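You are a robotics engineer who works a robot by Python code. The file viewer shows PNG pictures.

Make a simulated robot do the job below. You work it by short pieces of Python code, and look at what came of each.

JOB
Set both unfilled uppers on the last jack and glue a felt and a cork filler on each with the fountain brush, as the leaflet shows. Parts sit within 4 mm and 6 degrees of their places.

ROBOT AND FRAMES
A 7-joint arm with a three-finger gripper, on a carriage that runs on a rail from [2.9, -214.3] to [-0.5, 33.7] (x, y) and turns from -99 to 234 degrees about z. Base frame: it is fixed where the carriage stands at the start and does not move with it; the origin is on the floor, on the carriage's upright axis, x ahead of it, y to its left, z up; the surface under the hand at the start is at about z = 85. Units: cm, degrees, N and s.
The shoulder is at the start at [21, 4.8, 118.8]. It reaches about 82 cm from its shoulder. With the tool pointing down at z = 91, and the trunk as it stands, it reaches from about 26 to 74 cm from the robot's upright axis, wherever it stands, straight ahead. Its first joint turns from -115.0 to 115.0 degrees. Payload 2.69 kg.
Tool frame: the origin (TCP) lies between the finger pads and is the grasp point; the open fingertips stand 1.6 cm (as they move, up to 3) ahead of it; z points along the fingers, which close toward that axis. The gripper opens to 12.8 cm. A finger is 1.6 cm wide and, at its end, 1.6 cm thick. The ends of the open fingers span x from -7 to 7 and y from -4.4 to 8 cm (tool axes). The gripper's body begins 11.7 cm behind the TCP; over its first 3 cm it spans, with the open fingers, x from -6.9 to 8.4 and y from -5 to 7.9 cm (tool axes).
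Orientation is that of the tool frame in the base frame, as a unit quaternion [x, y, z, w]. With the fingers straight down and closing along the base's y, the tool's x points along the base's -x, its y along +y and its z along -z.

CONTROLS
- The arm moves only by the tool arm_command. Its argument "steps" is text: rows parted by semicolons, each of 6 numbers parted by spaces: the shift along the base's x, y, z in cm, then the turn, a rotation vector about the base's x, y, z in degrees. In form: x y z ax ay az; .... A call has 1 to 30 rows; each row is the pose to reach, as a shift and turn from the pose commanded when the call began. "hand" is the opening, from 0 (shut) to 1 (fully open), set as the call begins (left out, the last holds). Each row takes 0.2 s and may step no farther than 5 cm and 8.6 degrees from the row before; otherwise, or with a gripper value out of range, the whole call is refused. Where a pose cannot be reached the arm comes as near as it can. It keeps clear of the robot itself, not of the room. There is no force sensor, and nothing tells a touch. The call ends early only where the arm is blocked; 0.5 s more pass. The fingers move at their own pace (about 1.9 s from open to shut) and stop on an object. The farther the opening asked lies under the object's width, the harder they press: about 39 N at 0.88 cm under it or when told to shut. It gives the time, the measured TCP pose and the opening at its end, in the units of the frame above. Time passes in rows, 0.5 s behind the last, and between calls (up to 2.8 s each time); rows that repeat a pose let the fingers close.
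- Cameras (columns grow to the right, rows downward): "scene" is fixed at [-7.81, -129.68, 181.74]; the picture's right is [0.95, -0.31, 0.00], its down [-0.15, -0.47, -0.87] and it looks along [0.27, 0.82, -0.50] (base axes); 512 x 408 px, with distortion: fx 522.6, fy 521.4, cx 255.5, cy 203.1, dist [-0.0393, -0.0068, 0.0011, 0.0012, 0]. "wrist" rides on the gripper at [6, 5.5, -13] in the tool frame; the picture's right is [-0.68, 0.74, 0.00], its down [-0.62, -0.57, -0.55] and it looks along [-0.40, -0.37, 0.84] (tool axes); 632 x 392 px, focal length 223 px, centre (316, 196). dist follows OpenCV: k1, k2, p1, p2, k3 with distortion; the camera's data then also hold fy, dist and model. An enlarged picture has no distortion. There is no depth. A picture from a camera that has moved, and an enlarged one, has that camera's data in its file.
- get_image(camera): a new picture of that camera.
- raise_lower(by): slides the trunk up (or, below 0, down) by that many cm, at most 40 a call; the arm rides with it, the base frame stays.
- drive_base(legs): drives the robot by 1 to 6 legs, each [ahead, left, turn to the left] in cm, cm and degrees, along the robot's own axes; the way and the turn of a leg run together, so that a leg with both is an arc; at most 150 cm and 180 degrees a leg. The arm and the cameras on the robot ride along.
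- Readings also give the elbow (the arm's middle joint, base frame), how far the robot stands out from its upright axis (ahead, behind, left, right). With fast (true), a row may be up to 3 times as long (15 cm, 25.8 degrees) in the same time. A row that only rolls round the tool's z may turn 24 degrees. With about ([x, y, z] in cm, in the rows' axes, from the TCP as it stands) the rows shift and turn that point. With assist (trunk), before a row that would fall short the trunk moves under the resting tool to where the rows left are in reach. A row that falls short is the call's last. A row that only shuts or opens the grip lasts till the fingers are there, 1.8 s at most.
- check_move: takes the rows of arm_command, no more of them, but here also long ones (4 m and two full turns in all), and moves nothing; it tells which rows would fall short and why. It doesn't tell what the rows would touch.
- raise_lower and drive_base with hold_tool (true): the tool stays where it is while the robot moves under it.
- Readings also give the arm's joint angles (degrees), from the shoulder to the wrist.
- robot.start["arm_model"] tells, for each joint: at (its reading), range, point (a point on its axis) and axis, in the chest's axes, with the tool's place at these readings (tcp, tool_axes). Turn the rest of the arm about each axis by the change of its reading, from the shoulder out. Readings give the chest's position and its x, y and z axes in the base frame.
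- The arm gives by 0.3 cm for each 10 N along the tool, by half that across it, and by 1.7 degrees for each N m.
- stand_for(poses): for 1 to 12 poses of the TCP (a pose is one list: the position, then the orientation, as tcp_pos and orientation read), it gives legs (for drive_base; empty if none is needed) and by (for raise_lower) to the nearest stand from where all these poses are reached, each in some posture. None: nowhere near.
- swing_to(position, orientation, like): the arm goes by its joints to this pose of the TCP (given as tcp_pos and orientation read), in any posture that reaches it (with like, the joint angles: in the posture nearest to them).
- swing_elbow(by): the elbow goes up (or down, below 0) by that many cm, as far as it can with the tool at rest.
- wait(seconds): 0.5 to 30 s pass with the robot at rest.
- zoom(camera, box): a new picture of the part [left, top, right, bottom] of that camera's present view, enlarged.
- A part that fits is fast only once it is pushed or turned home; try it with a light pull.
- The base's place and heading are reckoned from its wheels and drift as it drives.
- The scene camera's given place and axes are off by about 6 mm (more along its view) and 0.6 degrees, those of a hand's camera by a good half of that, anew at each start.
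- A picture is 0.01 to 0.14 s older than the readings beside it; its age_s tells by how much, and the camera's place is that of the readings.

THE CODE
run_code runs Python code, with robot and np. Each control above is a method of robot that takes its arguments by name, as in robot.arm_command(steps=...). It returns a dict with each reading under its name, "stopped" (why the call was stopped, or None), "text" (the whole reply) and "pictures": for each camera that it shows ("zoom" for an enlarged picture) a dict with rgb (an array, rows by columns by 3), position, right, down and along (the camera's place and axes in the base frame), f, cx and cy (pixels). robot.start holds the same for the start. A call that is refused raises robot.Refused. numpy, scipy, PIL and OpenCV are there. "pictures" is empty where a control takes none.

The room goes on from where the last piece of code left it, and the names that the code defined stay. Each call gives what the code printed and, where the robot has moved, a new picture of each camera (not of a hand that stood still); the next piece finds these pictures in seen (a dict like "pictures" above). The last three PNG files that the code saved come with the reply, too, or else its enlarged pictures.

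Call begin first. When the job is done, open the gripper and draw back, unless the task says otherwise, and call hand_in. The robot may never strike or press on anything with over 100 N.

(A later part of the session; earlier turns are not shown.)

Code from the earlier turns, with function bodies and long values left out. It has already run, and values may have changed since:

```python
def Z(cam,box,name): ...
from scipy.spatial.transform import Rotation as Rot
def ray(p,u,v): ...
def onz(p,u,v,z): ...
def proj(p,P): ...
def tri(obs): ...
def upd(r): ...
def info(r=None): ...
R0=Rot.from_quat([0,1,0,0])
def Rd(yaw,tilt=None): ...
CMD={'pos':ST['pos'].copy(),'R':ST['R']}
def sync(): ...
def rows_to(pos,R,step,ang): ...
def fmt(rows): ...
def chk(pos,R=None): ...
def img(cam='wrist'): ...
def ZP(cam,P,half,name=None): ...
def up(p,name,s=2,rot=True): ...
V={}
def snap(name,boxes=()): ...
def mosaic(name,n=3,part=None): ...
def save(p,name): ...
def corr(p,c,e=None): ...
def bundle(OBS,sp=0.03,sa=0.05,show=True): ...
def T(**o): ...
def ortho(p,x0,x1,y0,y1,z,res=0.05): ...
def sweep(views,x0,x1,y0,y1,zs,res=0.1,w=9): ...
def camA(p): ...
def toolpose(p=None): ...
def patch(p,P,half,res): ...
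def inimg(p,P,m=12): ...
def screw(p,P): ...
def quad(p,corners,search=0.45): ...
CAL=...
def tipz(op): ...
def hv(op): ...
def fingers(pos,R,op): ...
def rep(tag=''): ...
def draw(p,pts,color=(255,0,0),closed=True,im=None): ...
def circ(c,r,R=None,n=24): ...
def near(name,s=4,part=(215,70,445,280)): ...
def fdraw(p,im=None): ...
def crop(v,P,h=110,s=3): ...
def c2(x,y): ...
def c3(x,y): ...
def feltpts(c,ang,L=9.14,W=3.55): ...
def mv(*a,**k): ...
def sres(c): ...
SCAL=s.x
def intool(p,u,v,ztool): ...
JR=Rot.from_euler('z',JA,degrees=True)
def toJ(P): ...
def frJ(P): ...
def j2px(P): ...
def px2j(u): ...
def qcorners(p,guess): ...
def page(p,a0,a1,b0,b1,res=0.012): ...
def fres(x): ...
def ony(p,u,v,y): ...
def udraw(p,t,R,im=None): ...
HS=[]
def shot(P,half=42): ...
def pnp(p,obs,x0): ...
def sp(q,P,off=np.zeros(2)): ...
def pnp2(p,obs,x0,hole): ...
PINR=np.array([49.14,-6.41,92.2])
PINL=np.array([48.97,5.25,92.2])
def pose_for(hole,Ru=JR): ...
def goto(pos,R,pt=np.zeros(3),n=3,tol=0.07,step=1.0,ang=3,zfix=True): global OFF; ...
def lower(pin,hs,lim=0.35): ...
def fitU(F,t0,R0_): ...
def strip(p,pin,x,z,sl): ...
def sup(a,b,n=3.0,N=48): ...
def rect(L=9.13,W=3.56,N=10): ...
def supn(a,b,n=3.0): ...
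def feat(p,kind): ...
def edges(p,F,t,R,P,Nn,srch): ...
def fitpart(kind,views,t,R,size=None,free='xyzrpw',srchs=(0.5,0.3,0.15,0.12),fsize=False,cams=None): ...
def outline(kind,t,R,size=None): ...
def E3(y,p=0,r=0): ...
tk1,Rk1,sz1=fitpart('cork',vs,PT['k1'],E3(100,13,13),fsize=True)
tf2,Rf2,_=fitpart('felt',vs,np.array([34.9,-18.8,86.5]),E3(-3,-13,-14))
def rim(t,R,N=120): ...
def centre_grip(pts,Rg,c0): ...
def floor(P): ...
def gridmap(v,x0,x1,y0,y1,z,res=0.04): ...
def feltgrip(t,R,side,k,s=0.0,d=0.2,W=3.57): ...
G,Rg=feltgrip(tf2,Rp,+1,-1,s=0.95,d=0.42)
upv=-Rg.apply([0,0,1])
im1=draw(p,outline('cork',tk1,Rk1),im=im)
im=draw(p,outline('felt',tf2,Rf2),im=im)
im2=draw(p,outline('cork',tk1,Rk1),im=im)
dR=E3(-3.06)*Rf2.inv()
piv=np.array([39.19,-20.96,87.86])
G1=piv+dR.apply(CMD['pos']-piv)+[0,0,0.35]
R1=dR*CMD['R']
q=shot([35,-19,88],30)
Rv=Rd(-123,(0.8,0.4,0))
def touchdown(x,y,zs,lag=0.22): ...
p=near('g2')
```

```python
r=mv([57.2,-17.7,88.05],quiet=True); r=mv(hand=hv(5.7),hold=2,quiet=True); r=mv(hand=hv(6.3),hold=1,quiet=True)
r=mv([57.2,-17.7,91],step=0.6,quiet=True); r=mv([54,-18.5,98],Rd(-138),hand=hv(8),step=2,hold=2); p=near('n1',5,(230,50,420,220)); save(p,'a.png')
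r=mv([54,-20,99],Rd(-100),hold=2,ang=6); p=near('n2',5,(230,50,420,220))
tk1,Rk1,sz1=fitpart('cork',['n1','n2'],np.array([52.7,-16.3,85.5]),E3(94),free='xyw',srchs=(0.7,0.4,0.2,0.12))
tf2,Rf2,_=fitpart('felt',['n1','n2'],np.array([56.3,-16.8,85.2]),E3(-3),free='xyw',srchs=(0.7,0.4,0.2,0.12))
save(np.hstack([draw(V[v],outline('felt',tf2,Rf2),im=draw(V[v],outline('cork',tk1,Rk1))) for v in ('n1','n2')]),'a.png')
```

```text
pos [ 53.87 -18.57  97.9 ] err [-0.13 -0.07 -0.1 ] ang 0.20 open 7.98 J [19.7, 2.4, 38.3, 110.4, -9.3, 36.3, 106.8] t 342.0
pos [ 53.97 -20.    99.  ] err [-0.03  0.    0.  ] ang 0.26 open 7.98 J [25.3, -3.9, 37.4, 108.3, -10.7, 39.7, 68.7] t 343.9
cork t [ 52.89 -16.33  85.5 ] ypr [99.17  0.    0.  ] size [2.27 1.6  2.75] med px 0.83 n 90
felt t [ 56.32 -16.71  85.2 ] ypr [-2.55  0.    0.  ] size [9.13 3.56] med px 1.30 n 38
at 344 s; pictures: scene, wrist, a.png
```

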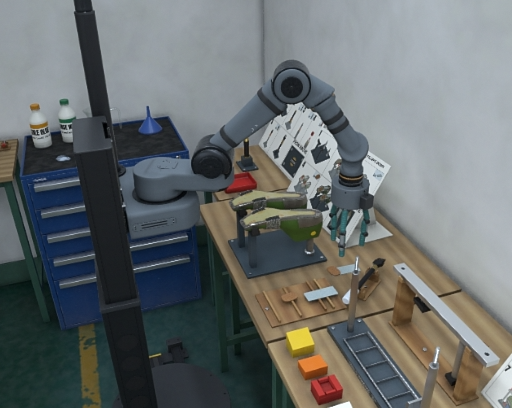

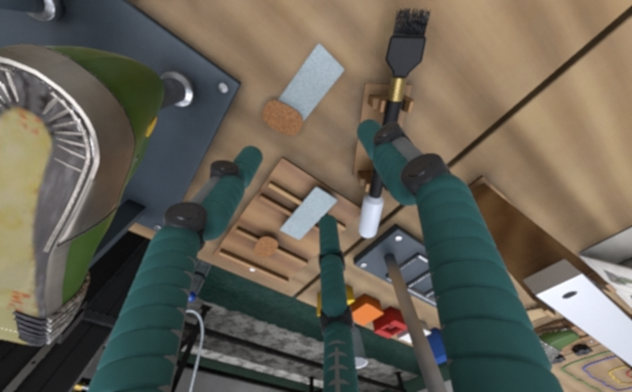

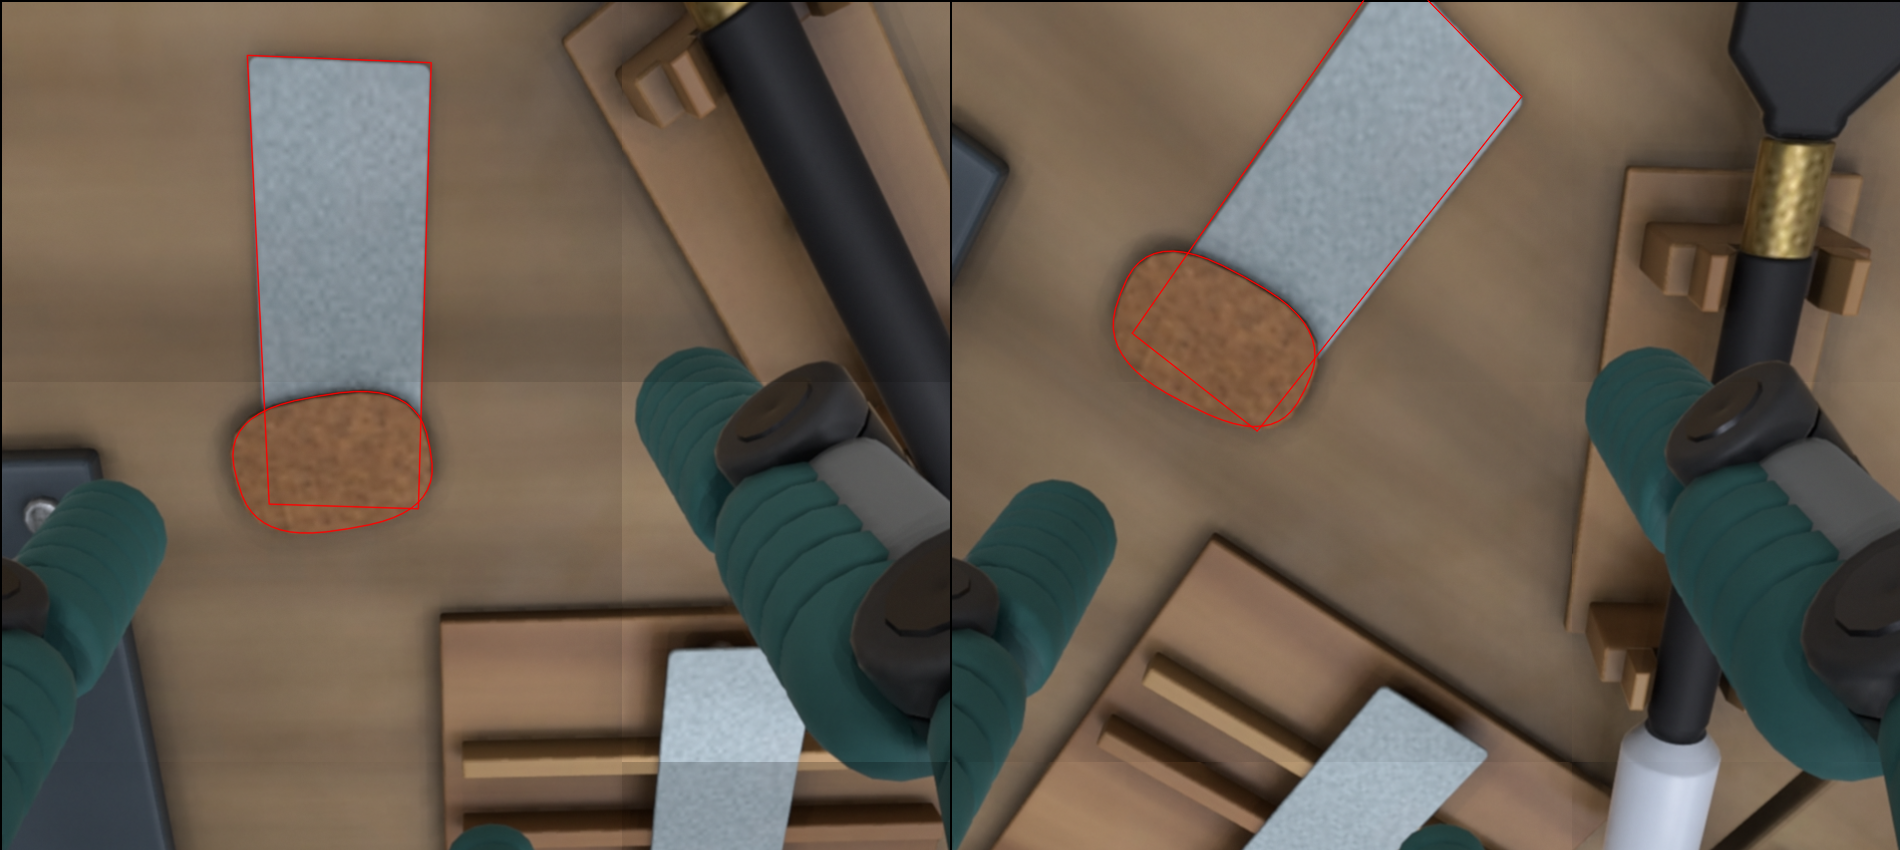

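```python
def corkgrip(t,R,end,k,d=0.3):
    """lone finger at the cork's +x end (end=1) or -x end (end=-1)"""
    Rg=R*Rd((-90 if end>0 else 90)+120*k); c,Rr,ks,na=centre_grip(rim(t,R,400),Rg,t); op=2*(Rr-0.8)
    return c-Rg.apply([0,0,tipz(op)-d]),Rg,op
G,Rg,op=corkgrip(tk1,Rk1,1,-1,0.28); print(G,op,(Rg*R0.inv()).as_rotvec(degrees=True),fingers(G,Rg,op))
r=mv(G+[0,0,4],Rg,hand=hv(op+1.2),step=1.5,ang=4)
OFF=np.zeros(3); goto(G+[0,0,0.8],Rg,n=2)
p=near('g1'); im1=draw(p,outline('cork',tk1,Rk1),im=fdraw(p))
xy=(G+OFF)[:2]
touchdown(*xy,G[2]+np.array([0.3,0.1,-0.05,-0.2]),lag=0.17)
save(im1,'a.png')
```

```text
[ 52.83 -15.98  88.22] 3.82113036403211 [   0.      0.   -110.83] [[ 55.36 -16.94  85.22]
 [ 52.4  -13.3   85.22]
 [ 50.73 -17.69  85.22]]
pos [ 52.96 -16.15  92.18] err [ 0.13 -0.17 -0.04] ang 0.24 open 5.07 J [19.9, -1.6, 45.8, 115.3, -6.2, 22.1, 87.6] t 345.6
at [ 52.86 -16.    89.01] want [ 52.83 -15.98  89.02] rot [-0.22  0.09 -0.02] OFF [ 0.03 -0.02  0.07] J [19.6, -1.1, 51.7, 113.8, -5.1, 17.0, 88.8]
z 88.52 is 88.48 lag -0.03 [-0.16  0.19  0.04] 5.07
z 88.32 is 88.28 lag -0.04 [-0.11  0.18  0.02] 5.07
z 88.17 is 88.21 lag 0.05 [-0.14  0.11  0.01] 5.07
z 88.02 is 88.20 lag 0.19 [-0.23 -0.02 -0.02] 5.04
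at 350 s; pictures: scene, wrist, a.png
```

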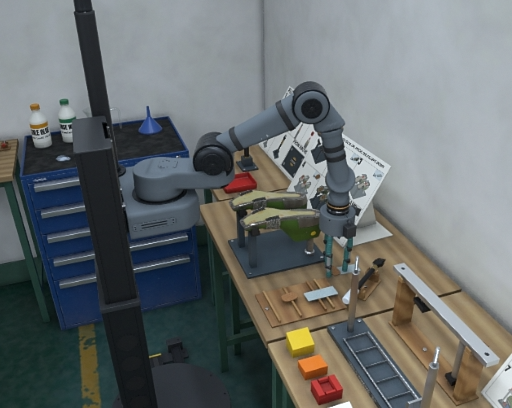

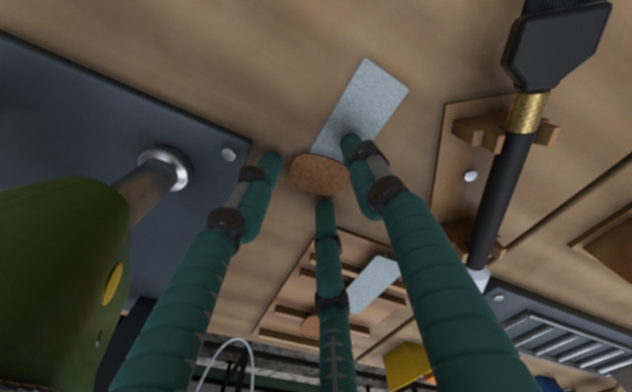

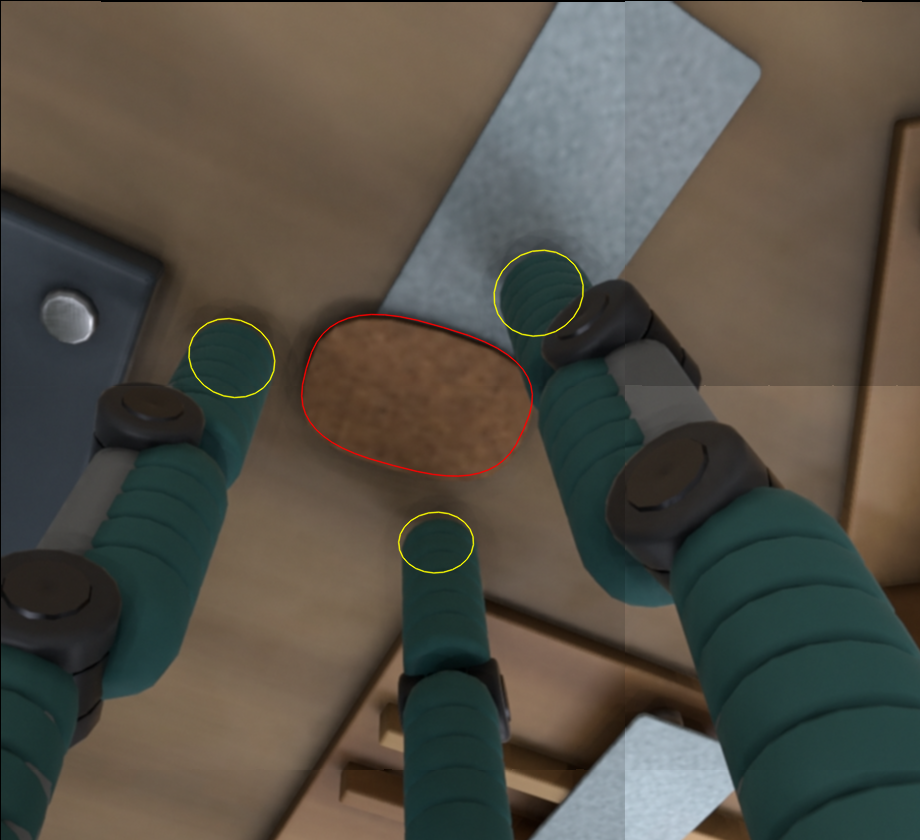

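```python
r=mv([*xy,88.2],quiet=True)
r=mv(hand=hv(4.2),hold=1,quiet=True); r=mv(hand=hv(3.3),hold=2,quiet=True); rep()
r=mv([*xy,89.5],step=0.3,quiet=True); rep()
p=near('g2'); save(fdraw(p),'a.png'); q=shot([54,-16,87],30); up(q,'b.png',2,False)
```

```text
cmd [ 52.86 -16.    88.2 ] is [ 52.74 -16.1   88.15] err [-0.12 -0.1  -0.05] rot [-0.2  0.1 -0. ] open 3.82
 cmd [ 52.86 -16.    89.5 ] is [ 52.78 -16.06  89.47] err [-0.08 -0.06 -0.03] rot [-0.29  0.05  0.02] open 3.82
at 354 s; pictures: scene, wrist, a.png, b.png
```

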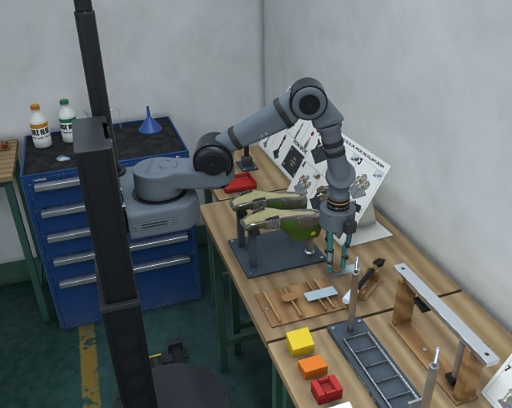

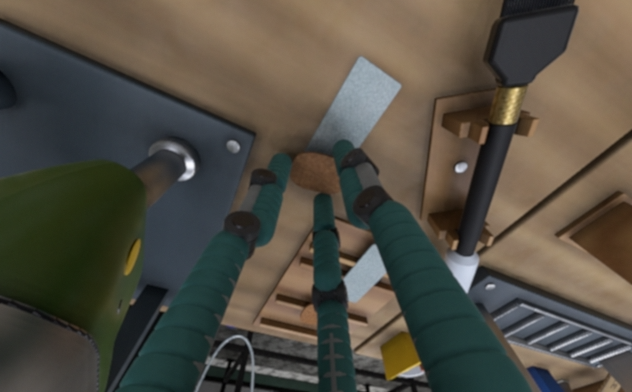

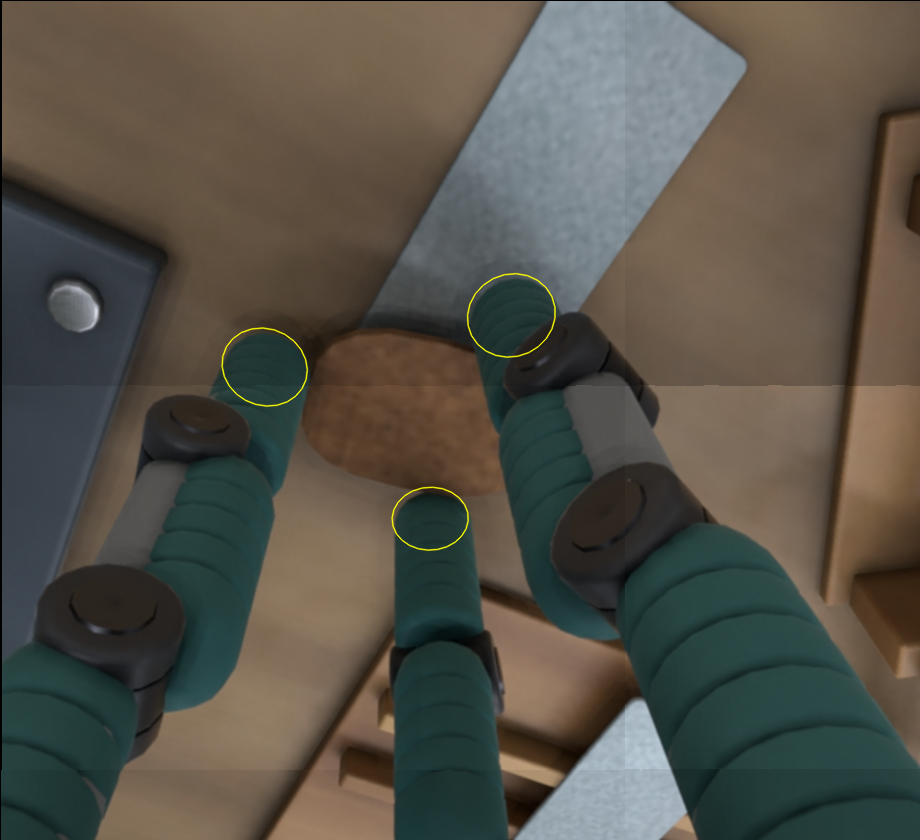

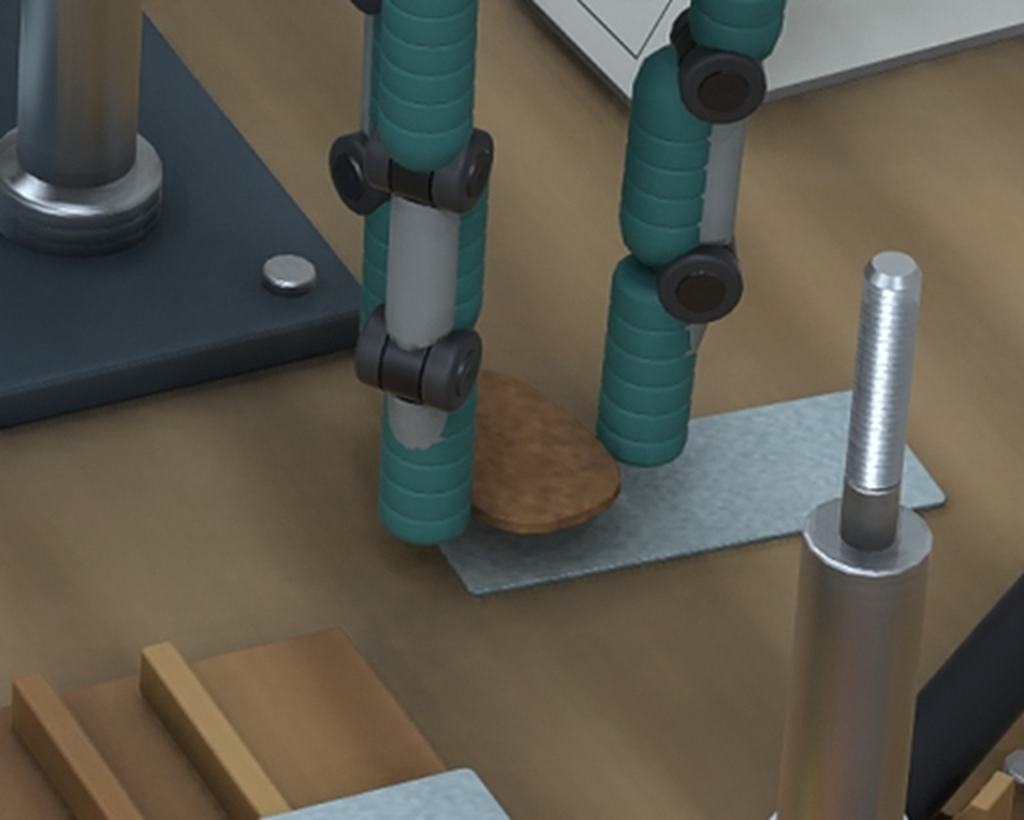

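```python
r=mv([57,-15.5,90],Rd(-125),step=1,ang=4,quiet=True); r=mv([64.5,-13.5,89.5],Rd(-140),step=1,ang=4)
touchdown(64.5,-13.5,[88.6,88.25,88.05,87.9,87.75],lag=0.15)
r=mv([64.5,-13.5,88.03],quiet=True); r=mv(hand=hv(4.3),hold=2,quiet=True); r=mv(hand=hv(5.0),hold=1,quiet=True)
r=mv([64.5,-13.5,91],step=0.6,quiet=True); r=mv([60,-19,102],Rd(-138),hand=1.0,step=2,hold=1); p=mosaic('m3',4,(150,0,480,200)); save(p,'a.png')
r=mv([58,-27,102],Rd(-100),hold=2,ang=8); p=mosaic('m4',4,(200,0,440,220)); save(p,'b.png')
q=shot([58,-26,89],40); up(q,'c.png',2,False)
```

```text
pos [ 64.36 -13.65  89.39] err [-0.14 -0.15 -0.11] ang 0.12 open 3.82 J [11.7, 1.9, 62.8, 79.0, -11.5, 44.4, 114.8] t 357.9
z 88.60 is 88.47 lag -0.13 [ 0.03  0.13 -0.05] 3.82
z 88.25 is 88.17 lag -0.08 [-0.01  0.05 -0.03] 3.82
z 88.05 is 88.04 lag -0.01 [ 0.   -0.05  0.01] 3.82
z 87.90 is 88.04 lag 0.14 [ 0.02 -0.07  0.02] 3.82
z 87.75 is 88.03 lag 0.28 [-0.06 -0.16  0.03] 3.82
pos [ 60.06 -19.07 101.88] err [ 0.06 -0.07 -0.12] ang 0.13 open 12.78 J [20.0, -0.6, 41.7, 89.4, -15.0, 56.9, 103.3] t 366.4
pos [ 57.93 -26.99 101.81] err [-0.07  0.01 -0.19] ang 0.22 open 12.78 J [30.4, -3.9, 44.0, 84.4, -16.1, 60.3, 57.2] t 368.0
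at 368 s; pictures: scene, wrist, a.png, b.png, c.png
```

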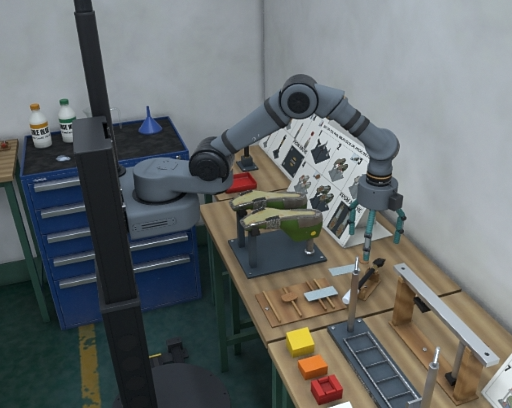

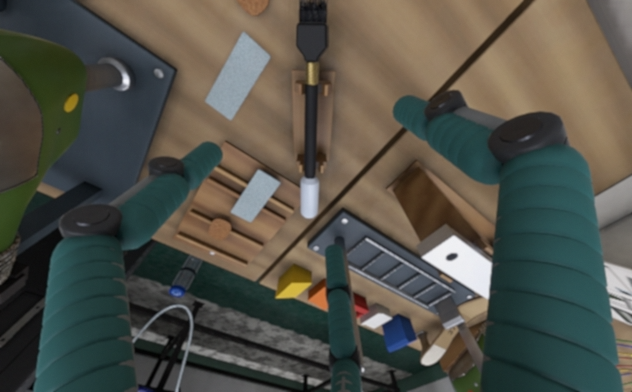

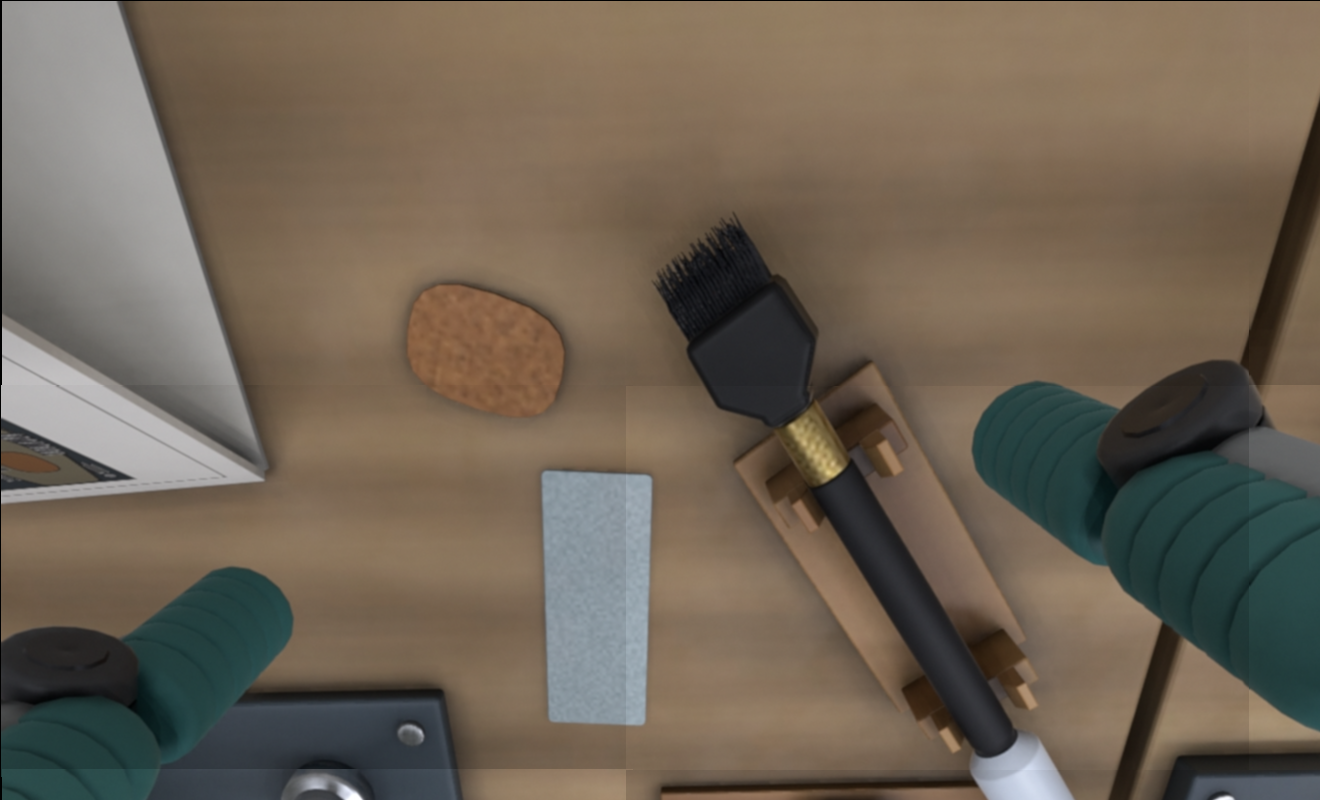

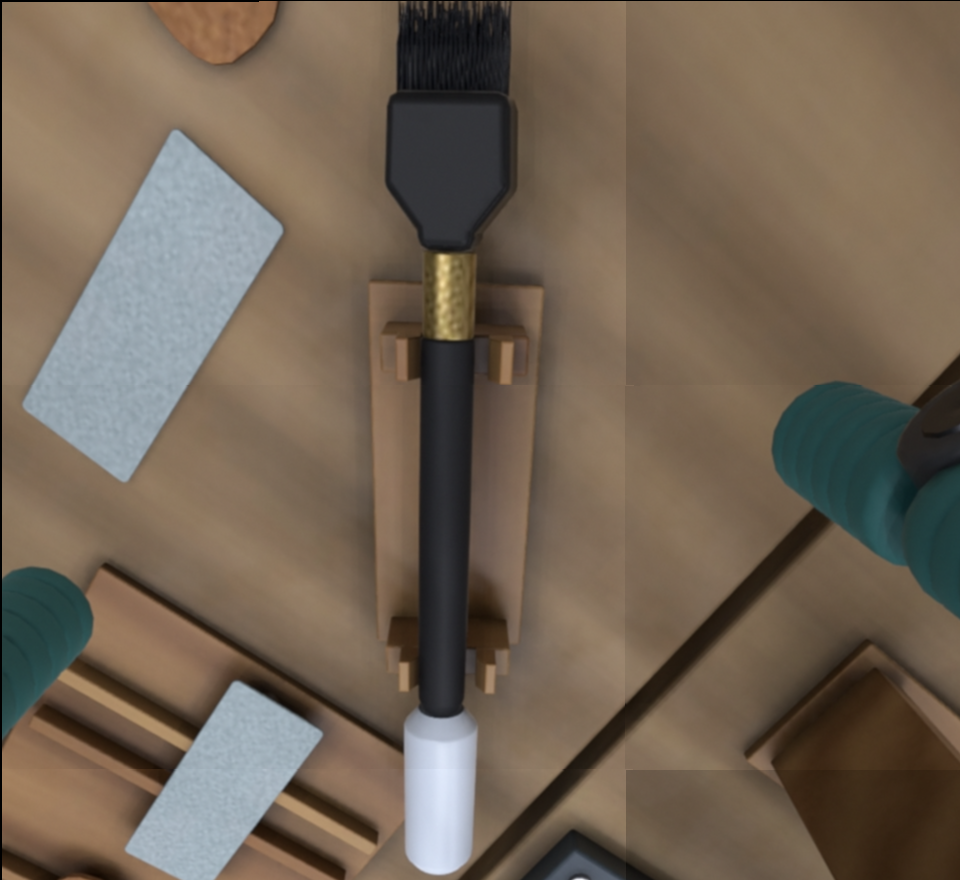

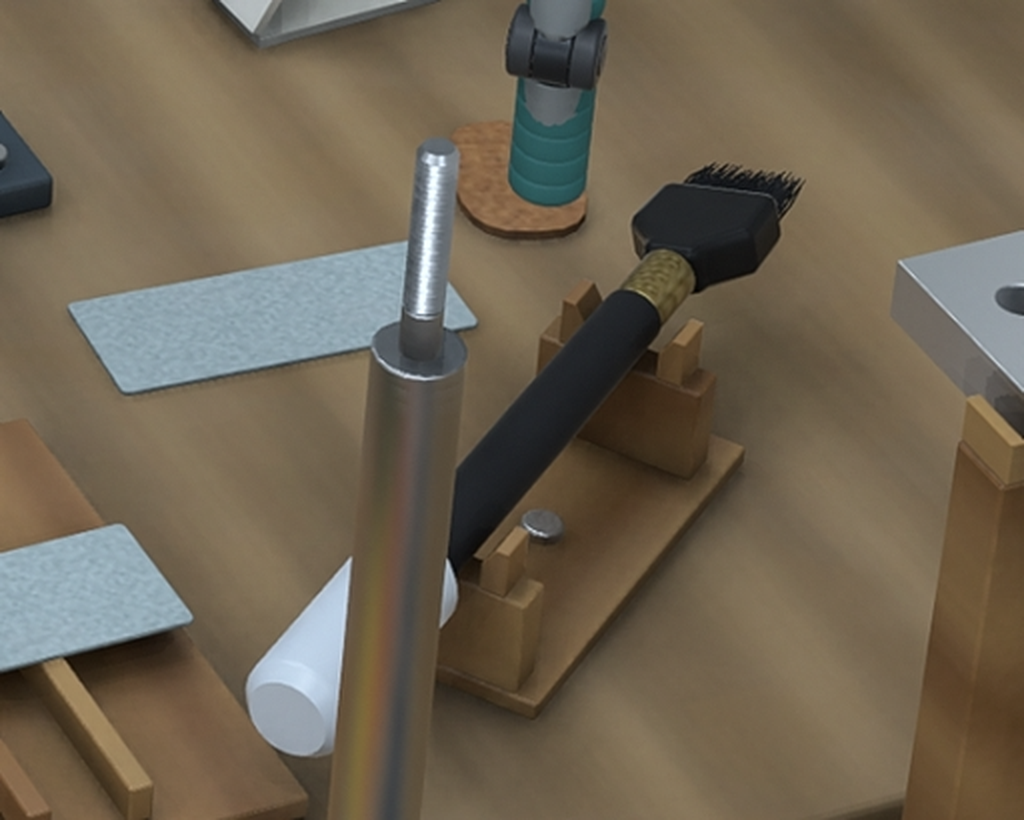

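```python
BR={}
for n,o in dict(fer=dict(m1=(644,647),m2=(808,390),m3=(812,443),m4=(449,295)),bot=dict(m1=(383,331),m2=(452,651),m4=(440,790)),
  neck=dict(m1=(452,415),m2=(520,599),m3=(995,738),m4=(441,703)),tip=dict(m1=(712,730),m2=(970,265),m3=(696,250)),
  hl=dict(m1=(716,690),m2=(898,262),m3=(689,347),m4=(391,95)),hr=dict(m1=(678,733),m2=(942,342),m3=(777,279),m4=(505,93)),
  tl=dict(m1=(735,714),m2=(950,226),m3=(654,282)),tr=dict(m1=(692,751),m2=(994,303),m3=(736,214)),
  lug1=dict(m2=(745,387),m3=(808,516),m4=(402,362)),lug2=dict(m2=(793,465),m3=(889,460),m4=(506,364)),lug3=dict(m2=(519,560),m3=(950,740),m4=(404,677)),lug4=dict(m2=(571,622),m3=(1025,696),m4=(489,679))).items():
    BR[n],e=T(**o); print(n,BR[n],e)
ax=BR['fer']-BR['bot']; print(np.degrees(np.arctan2(ax[1],ax[0])),np.degrees(np.arcsin(ax[2]/np.linalg.norm(ax))))
V['sc']=HS[-1]
p=V['m4'];pc=corr(p,CAL)
print('handle dia',np.linalg.norm(onz(pc,421,450,89.3)-onz(pc,471,450,89.3)),'bottle',np.linalg.norm(onz(pc,404,790,89.3)-onz(pc,475,790,89.3)))
# neighbours: tall post and white bar
sc=corr(HS[-1],SCAL); print('post tip',tri([(sc,438/2,150/2),(corr(seen['wrist'],CAL),343,300)]) if False else '')
print('post',tri([(sc,438/2,148/2),(corr(V['m2_lo'],CAL),175,362)]),'bar',tri([(sc,899/2,262/2),(corr(V['m4_lo'],CAL),419,246)]),tri([(sc,899/2,262/2),(corr(V['m2_lo'],CAL),315,262)]))
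```

```text
fer [ 62.42 -23.1   88.96] [0.15 0.09 0.07 0.16]
bot [ 50.13 -32.1   88.41] [0.03 0.14 0.12]
neck [ 52.93 -29.97  88.74] [0.03 0.1  0.06 0.11]
tip [ 66.94 -19.88  88.37] [0.08 0.14 0.07]
hl [ 64.8  -19.76  88.5 ] [0.08 0.12 0.1  0.05]
hr [ 66.31 -21.73  89.55] [0.22 0.07 0.11 0.14]
tl [ 66.23 -18.85  88.17] [0.08 0.14 0.06]
tr [ 67.68 -20.82  88.97] [0.06 0.1  0.05]
lug1 [ 60.51 -23.08  89.27] [0.13 0.05 0.12]
lug2 [ 62.1  -25.19  89.6 ] [0.03 0.11 0.12]
lug3 [ 53.15 -28.36  89.21] [0.06 0.08 0.11]
lug4 [ 54.77 -30.5   89.31] [0.01 0.11 0.1 ]
36.201655933980284 2.080845485129037
handle dia 1.3522139942133036 bottle 2.404459994364818
post tip 
post (array([ 45.1 , -41.84, 109.81]), array([0.04, 0.04])) bar (array([ 58.45, -37.72, 100.94]), array([0.14, 0.14])) (array([ 57.87, -38.31, 101.5 ]), array([0.01, 0.01]))
at 368 s; pictures: none, as the robot has not moved
```

```python
ba=np.array([np.cos(np.radians(36.2)),np.sin(np.radians(36.2)),0]); bl=np.array([-ba[1],ba[0],0])
HC=(BR['fer']+BR['neck'])/2; HC=HC+ba*((np.array([57.6,-26.7,0])-HC)@ba); HC[2]=88.8; print(HC)
RgB=Rot.from_rotvec(-15*bl,degrees=True)*Rd(-23.8); print(-RgB.apply([0,0,1]))
GB=HC+bl*0.58-RgB.apply([0,0,1.35]); print(GB,fingers(GB,RgB,3.8))
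# brush frame: x toward the tips, y along the tip edge (left), z up
Rb0=E3(36.2,0,-18); tipT=RgB.inv().apply(np.array([66.95,-19.85,88.6])-GB); RbT=RgB.inv()*Rb0; print(tipT)
def surfR(kind): return JR*Rot.from_euler('y',13.5 if kind=='felt' else -11,degrees=True)
def brushpose(P,kind,inc=50):
    Rb=surfR(kind)*E3(90,inc,0); Rt=Rb*RbT.inv(); return P-Rt.apply(tipT),Rt
poses=[]
for kind,P in (('felt',[46,-6.5,101.5]),('felt',[40,5.3,103]),('cork',[31.5,-6.6,103]),('cork',[31.5,5,103])):
    t,R=brushpose(np.array(P),kind); print(kind,t,'wrist',t-R.apply([0,0,28])); poses.append(list(t)+list(R.as_quat()))
print(robot.stand_for(poses=poses)['text'])
r=mv(GB-RgB.apply([0,0,11]),RgB,hand=hv(3.8),ang=6); chk(GB)
OFF=np.zeros(3); goto(GB-RgB.apply([0,0,3.5]),RgB,step=1.5)
p=near('g1',3,(150,30,520,300)); im=fdraw(p)
for sgn in (-1,1): im=draw(p,[HC+ba*-5+bl*0.68*sgn,HC+ba*5+bl*0.68*sgn],closed=False,im=im)
save(im,'a.png')
```

```text
[ 57.55 -26.63  88.8 ]
[-0.21 -0.15  0.97]
[ 56.92 -26.37  90.1 ] [[ 58.57 -23.49  87.81]
 [ 54.93 -26.15  86.6 ]
 [ 59.14 -28.09  87.21]]
[-6.15  9.32  4.54]
felt [ 48.3  -12.89 111.45] wrist [ 61.39   2.33 130.98]
felt [ 42.3   -1.09 112.95] wrist [ 55.39  14.13 132.48]
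cork [ 29.48 -13.05 112.98] wrist [ 33.27   2.05 136.25]
cork [ 29.48  -1.45 112.98] wrist [ 33.27  13.65 136.25]
legs: []
by: 0.0
pos [ 54.51 -28.15 100.71] err [-0.12 -0.1  -0.02] ang 0.31 open 3.91 J [51.3, -19.7, 39.6, 100.6, 12.7, 42.5, -37.6] t 371.0
every row is in reach
at [ 56.2  -26.91  93.48] want [ 56.19 -26.9   93.48] rot [ 0.25  0.13 -0.19] OFF [-0.07  0.12 -0.06] J [50.3, -21.0, 51.1, 98.6, 22.7, 31.9, -40.5]
at 374 s; pictures: scene, wrist, a.png
```

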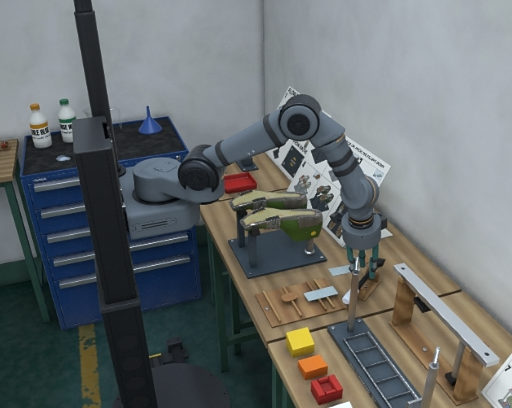

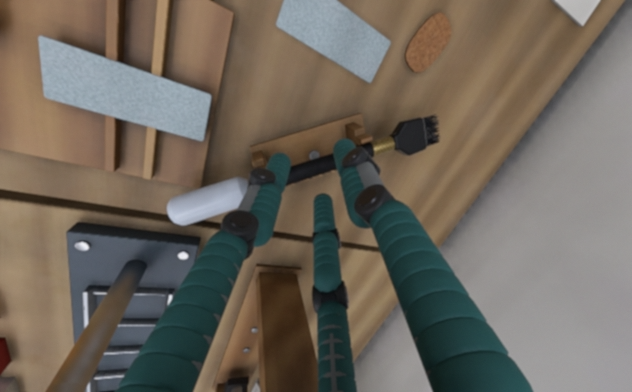

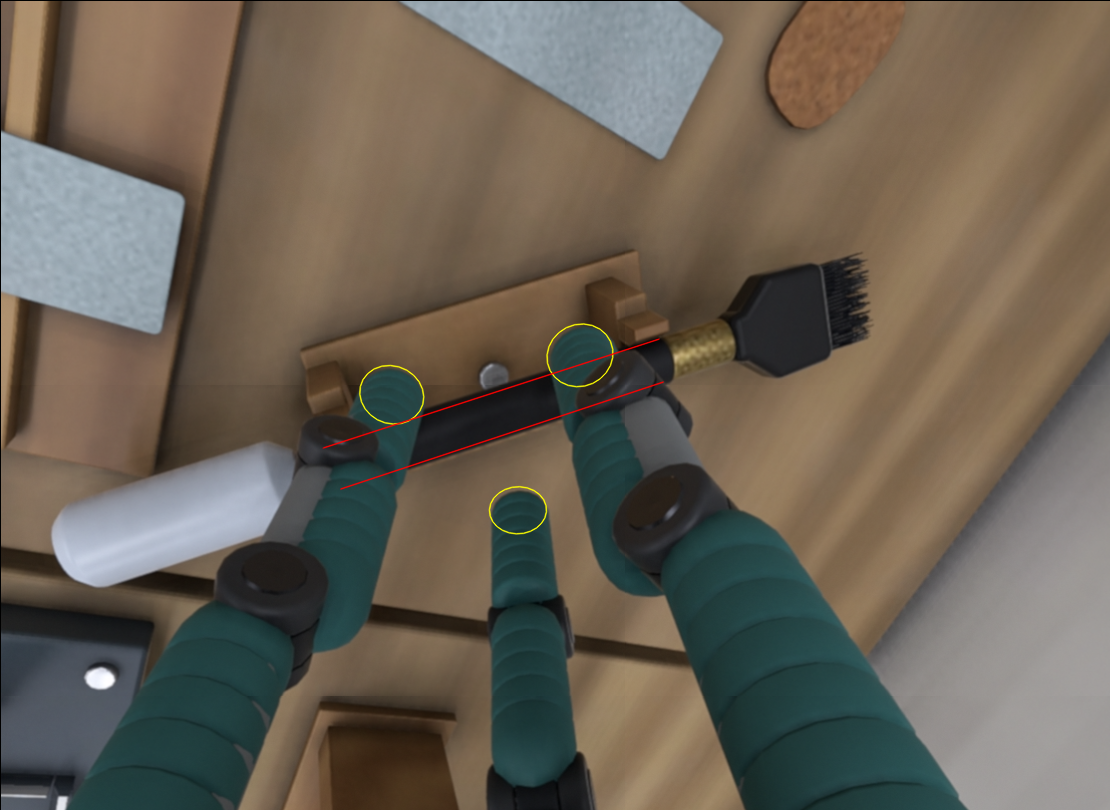

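```python
goto(GB,RgB,step=0.7,n=2)
p=near('br0',4,(150,60,520,260))
r=mv(hand=hv(2.8),hold=1,quiet=True); r=mv(hand=hv(1.3),hold=3,quiet=True); TB0=rep(); BCMD=(CMD['pos'].copy(),CMD['R'])
p=near('br1',4,(150,60,520,260)); save(p,'a.png')
r=mv(CMD['pos']+[0,0,3],step=0.6,hold=1,quiet=True); rep()
p=near('br2',4,(150,60,520,260)); save(p,'b.png')
```

```text
at [ 56.84 -26.38  90.24] want [ 56.92 -26.37  90.1 ] rot [ 0.19  0.03 -0.17] OFF [-0.03  0.07 -0.01] J [50.0, -21.8, 56.6, 96.3, 27.3, 28.3, -42.6]
 cmd [ 56.89 -26.3   90.1 ] is [ 56.93 -26.4   90.05] err [ 0.04 -0.11 -0.05] rot [ 0.2  -0.05 -0.28] open 2.27
 cmd [ 56.89 -26.3   93.1 ] is [ 56.95 -26.36  93.02] err [ 0.06 -0.06 -0.08] rot [ 0.24  0.05 -0.27] open 2.27
at 380 s; pictures: scene, wrist, a.png, b.png
```

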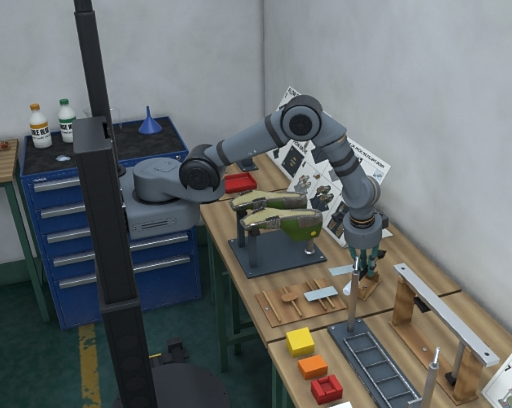

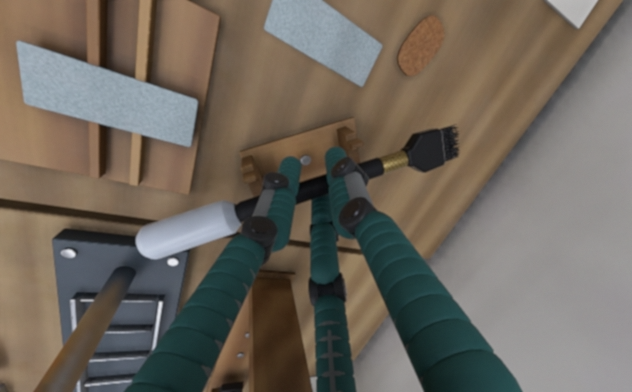

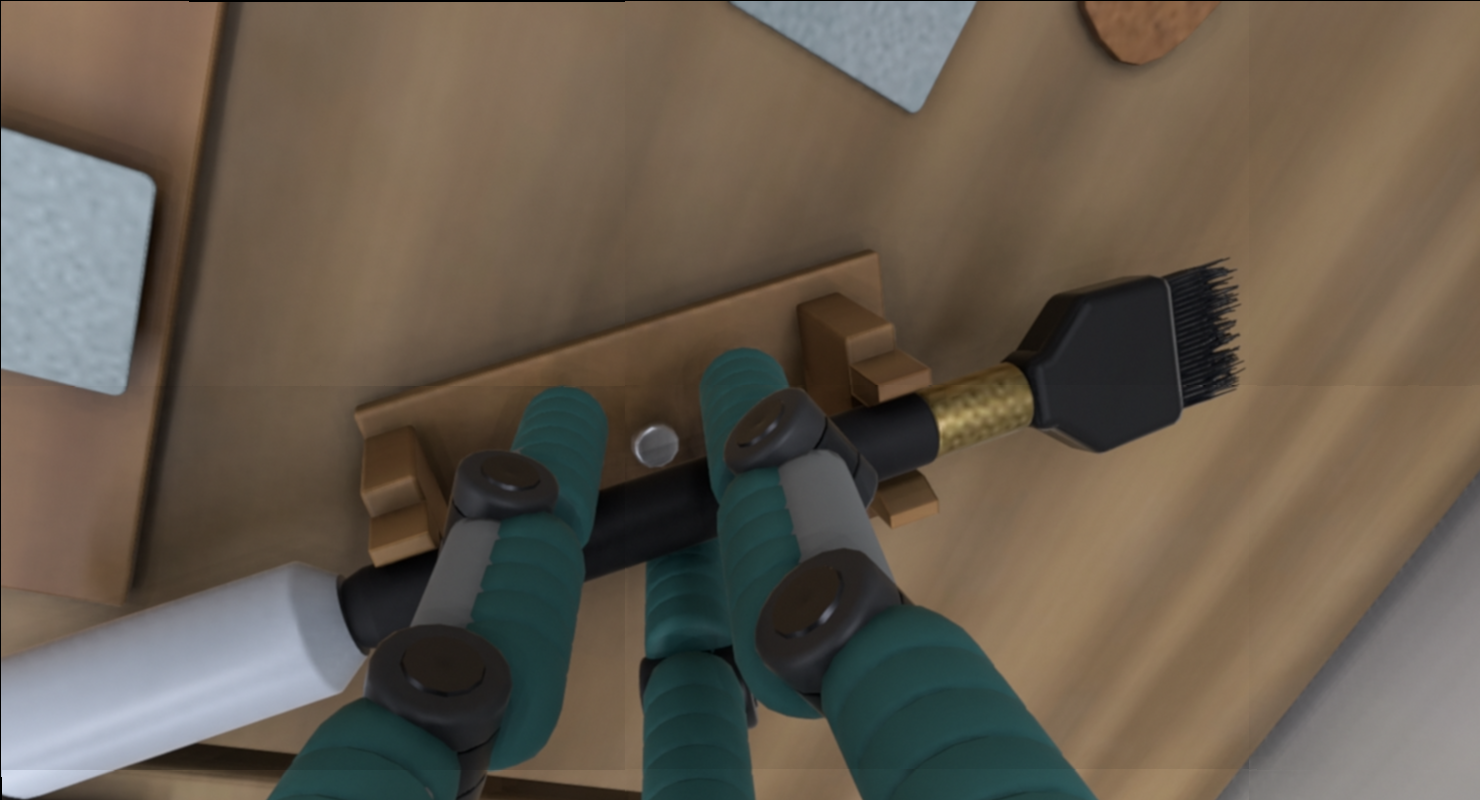

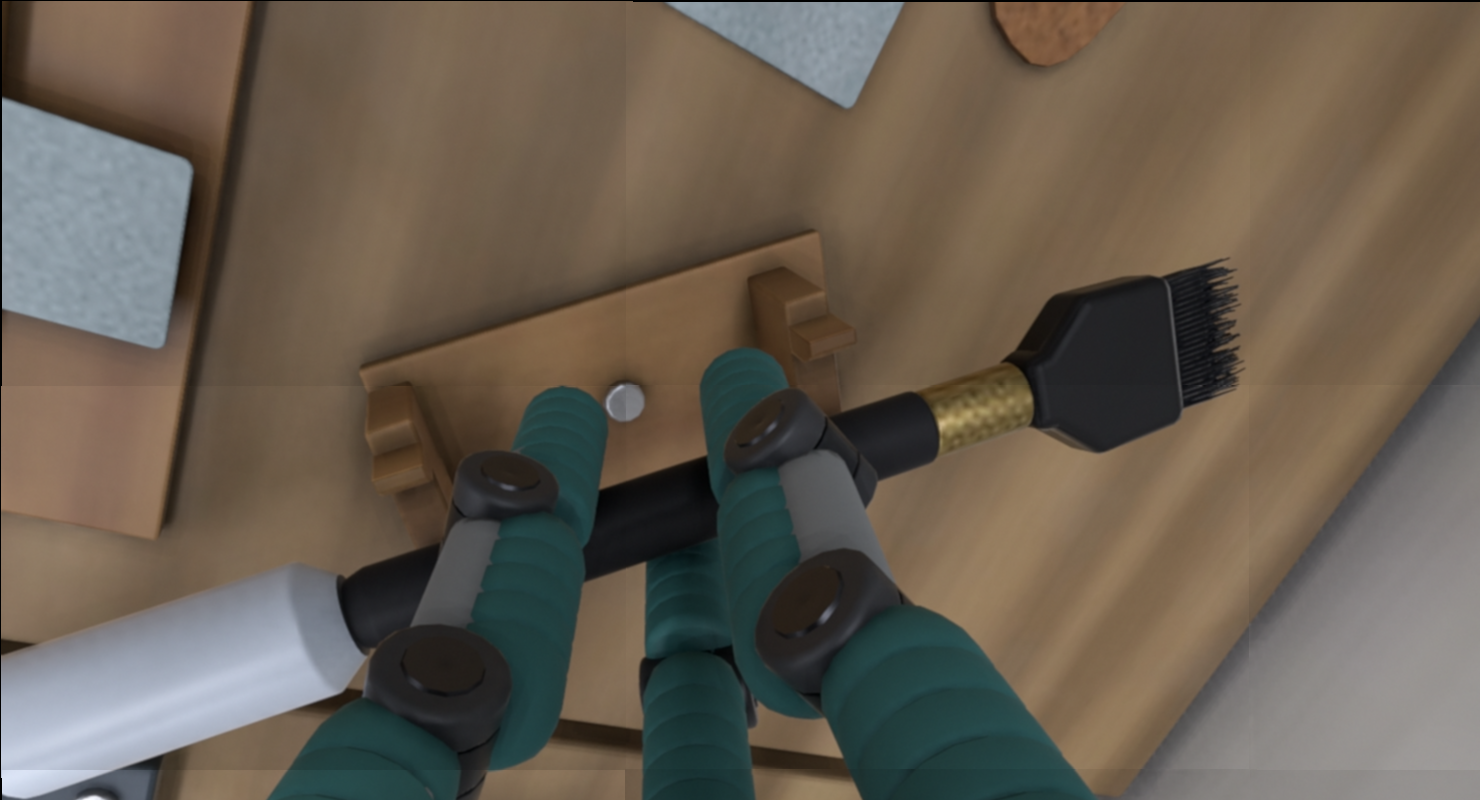

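```python
r=mv([57,-24,104],step=2); r=mv([53,-18,116],step=2)
t,R=brushpose(np.array([42.9,-6.5,107]),'felt'); chk(t,R); r=mv(t,R,step=1.5,ang=4,hold=2)
p=near('br3',5,(330,70,520,220)); save(p,'a.png')
qb=shot([42.9,-8,108],32); up(qb,'b.png',2,False)
```

```text
pos [ 56.97 -24.19 104.11] err [-0.03 -0.19  0.11] ang 0.18 open 2.27 J [45.5, -18.6, 34.9, 99.8, 8.7, 46.9, -30.5] t 381.6
pos [ 52.83 -18.05 115.93] err [-0.17 -0.05 -0.07] ang 0.18 open 2.27 J [44.7, -23.9, 12.7, 105.3, -2.0, 64.2, -22.5] t 383.4
every row is in reach
pos [ 45.26 -13.07 116.72] err [ 0.06 -0.18 -0.23] ang 0.19 open 2.27 J [19.1, -30.1, 29.2, 95.8, -64.2, 114.4, -43.6] t 387.9
at 388 s; pictures: scene, wrist, a.png, b.png
```

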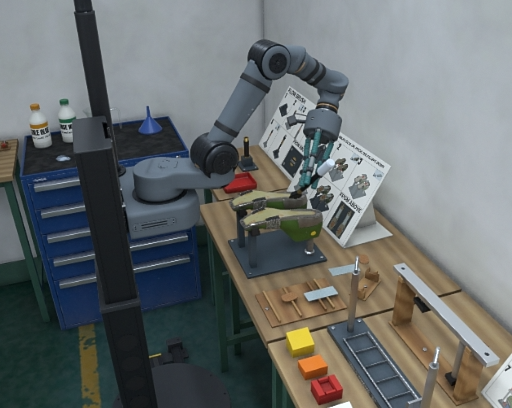

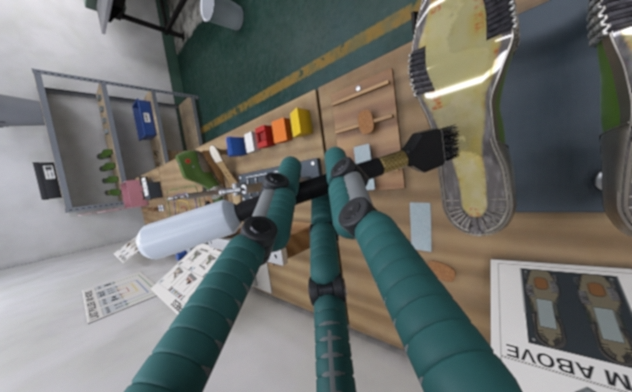

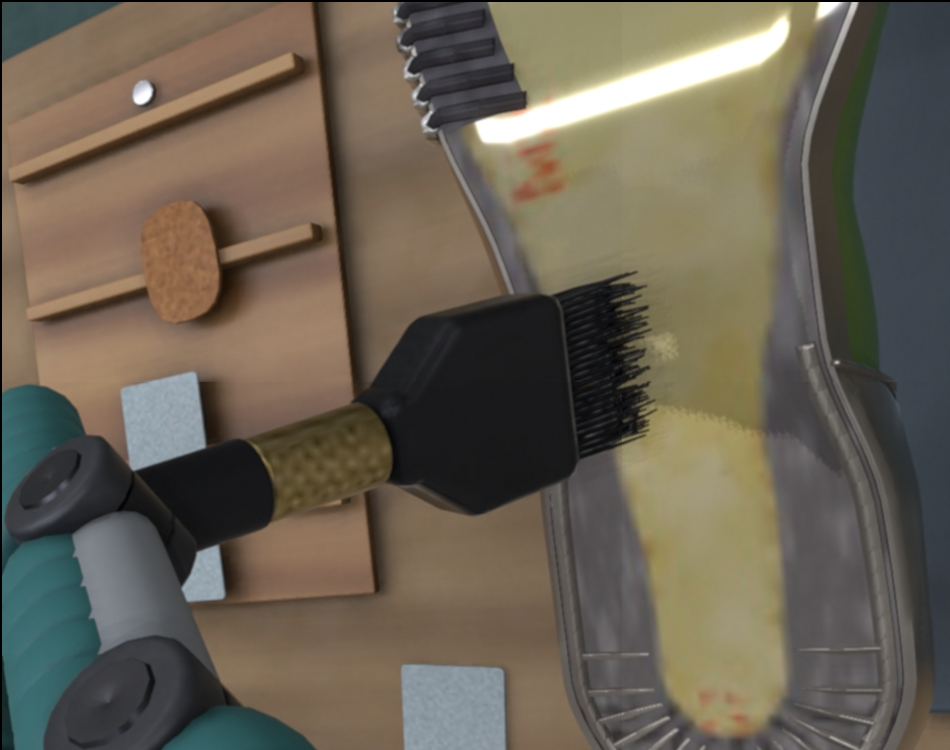

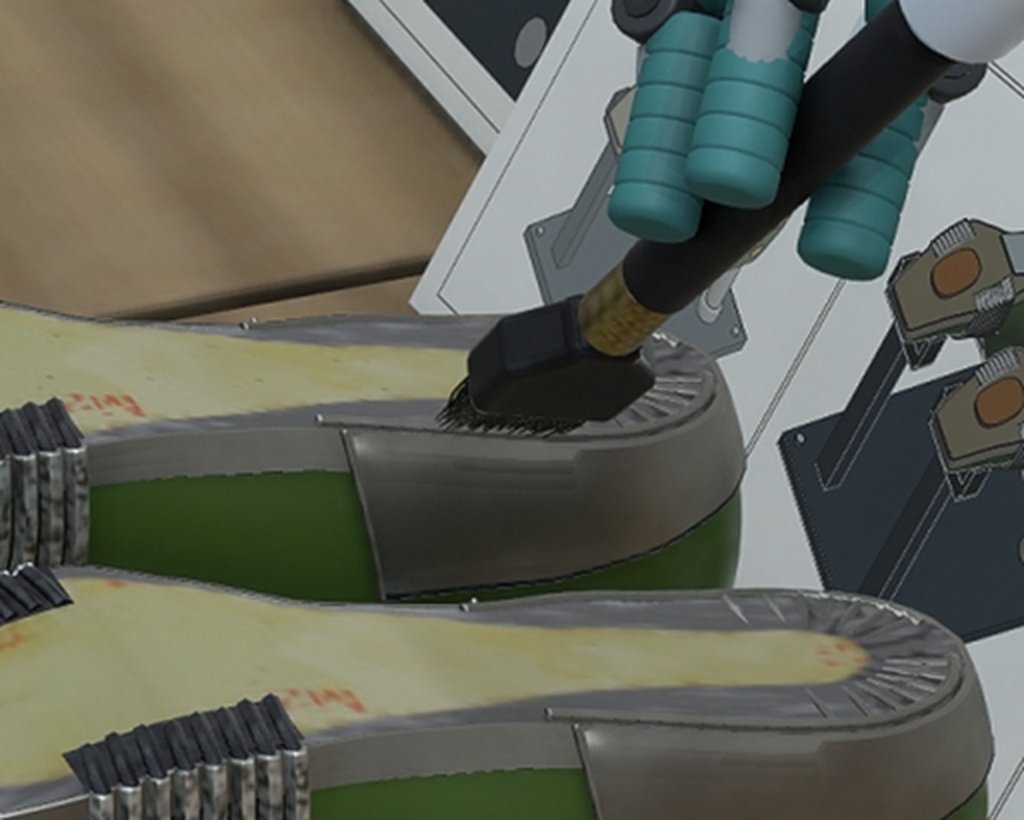

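```python
p=V['br3']; pc=corr(p,CAL); sc=corr(qb,SCAL)
print('pred',proj(pc,p['t']+p['Rt'].apply(tipT)),sp(qb,tipT), 'fingers',[sp(qb,f) for f in fingers(np.zeros(3),Rot.identity(),2.27)])
for a,b in (((640,355),(507,420)),((632,275),(444,420)),((648,435),(575,430))):
    X,e=tri([(pc,*a),(sc,b[0]/2,b[1]/2)]); print(X,e,p['Rt'].inv().apply(X-p['t']))
PINS=dict(R=PINR,L=PINL)
def surf(side,kind,s=0.0,y=0.0,h=0.0):
    """point over the filler's place: s along the insole toward the heel, y to the left, h along the normal"""
    c=np.array([-6.24,-0.03,102.2-92.2]) if kind=='felt' else np.array([-16.62,-0.07,103.15-92.2])
    return PINS[side]+JR.apply(c)+surfR(kind).apply([s,y,h])
OFF=np.zeros(3); t,R=brushpose(surf('R','felt',0,0.5,1.5),'felt'); goto(t,R,tipT)
def btouch(side,kind,s,y,hs):
    for h in hs:
        t,R=brushpose(surf(side,kind,s,y,h),kind); mv(t+OFF,R,step=0.3,quiet=True); tt,RR=toolpose()
        e=surfR(kind).inv().apply(tt+RR.apply(tipT)-surf(side,kind)); print('h',h,'tip',e,'rot',(RR*R.inv()).as_rotvec(degrees=True))
        if e[2]-h>0.22: break
btouch('R','felt',0,0.5,[1.0,0.7,0.45,0.25])
p=near('br4',5,(330,70,520,220)); save(p,'a.png')
qb=shot([42.9,-6.5,104],32); up(qb,'b.png',2,False)
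```

```text
pred [624.55 361.89] [501.82 431.26] fingers [array([645.12, 232.39]), array([723.04, 198.77]), array([836.6 , 270.62])]
[ 42.97  -6.5  107.17] [0.12 0.12] [-6.15  9.41  4.34]
[ 41.75  -6.5  107.41] [0.11 0.11] [-5.11  9.95  4.73]
[ 44.25  -6.55 106.73] [0.16 0.16] [-7.36  8.87  4.07]
at [ 43.28  -6.07 103.64] want [ 43.24  -6.02 103.66] rot [ 0.06 -0.22 -0.27] OFF [0. 0. 0.] J [19.8, -31.7, 33.0, 97.7, -60.0, 107.5, -36.9]
h 1.0 tip [-0.06  0.48  0.94] rot [-0.02 -0.05 -0.3 ]
h 0.7 tip [0.03 0.34 0.71] rot [ 0.1  -0.13 -0.26]
h 0.45 tip [-0.    0.53  0.57] rot [ 0.21 -0.16 -0.23]
h 0.25 tip [0.02 0.42 0.29] rot [ 0.07 -0.18 -0.32]
at 392 s; pictures: scene, wrist, a.png, b.png
```

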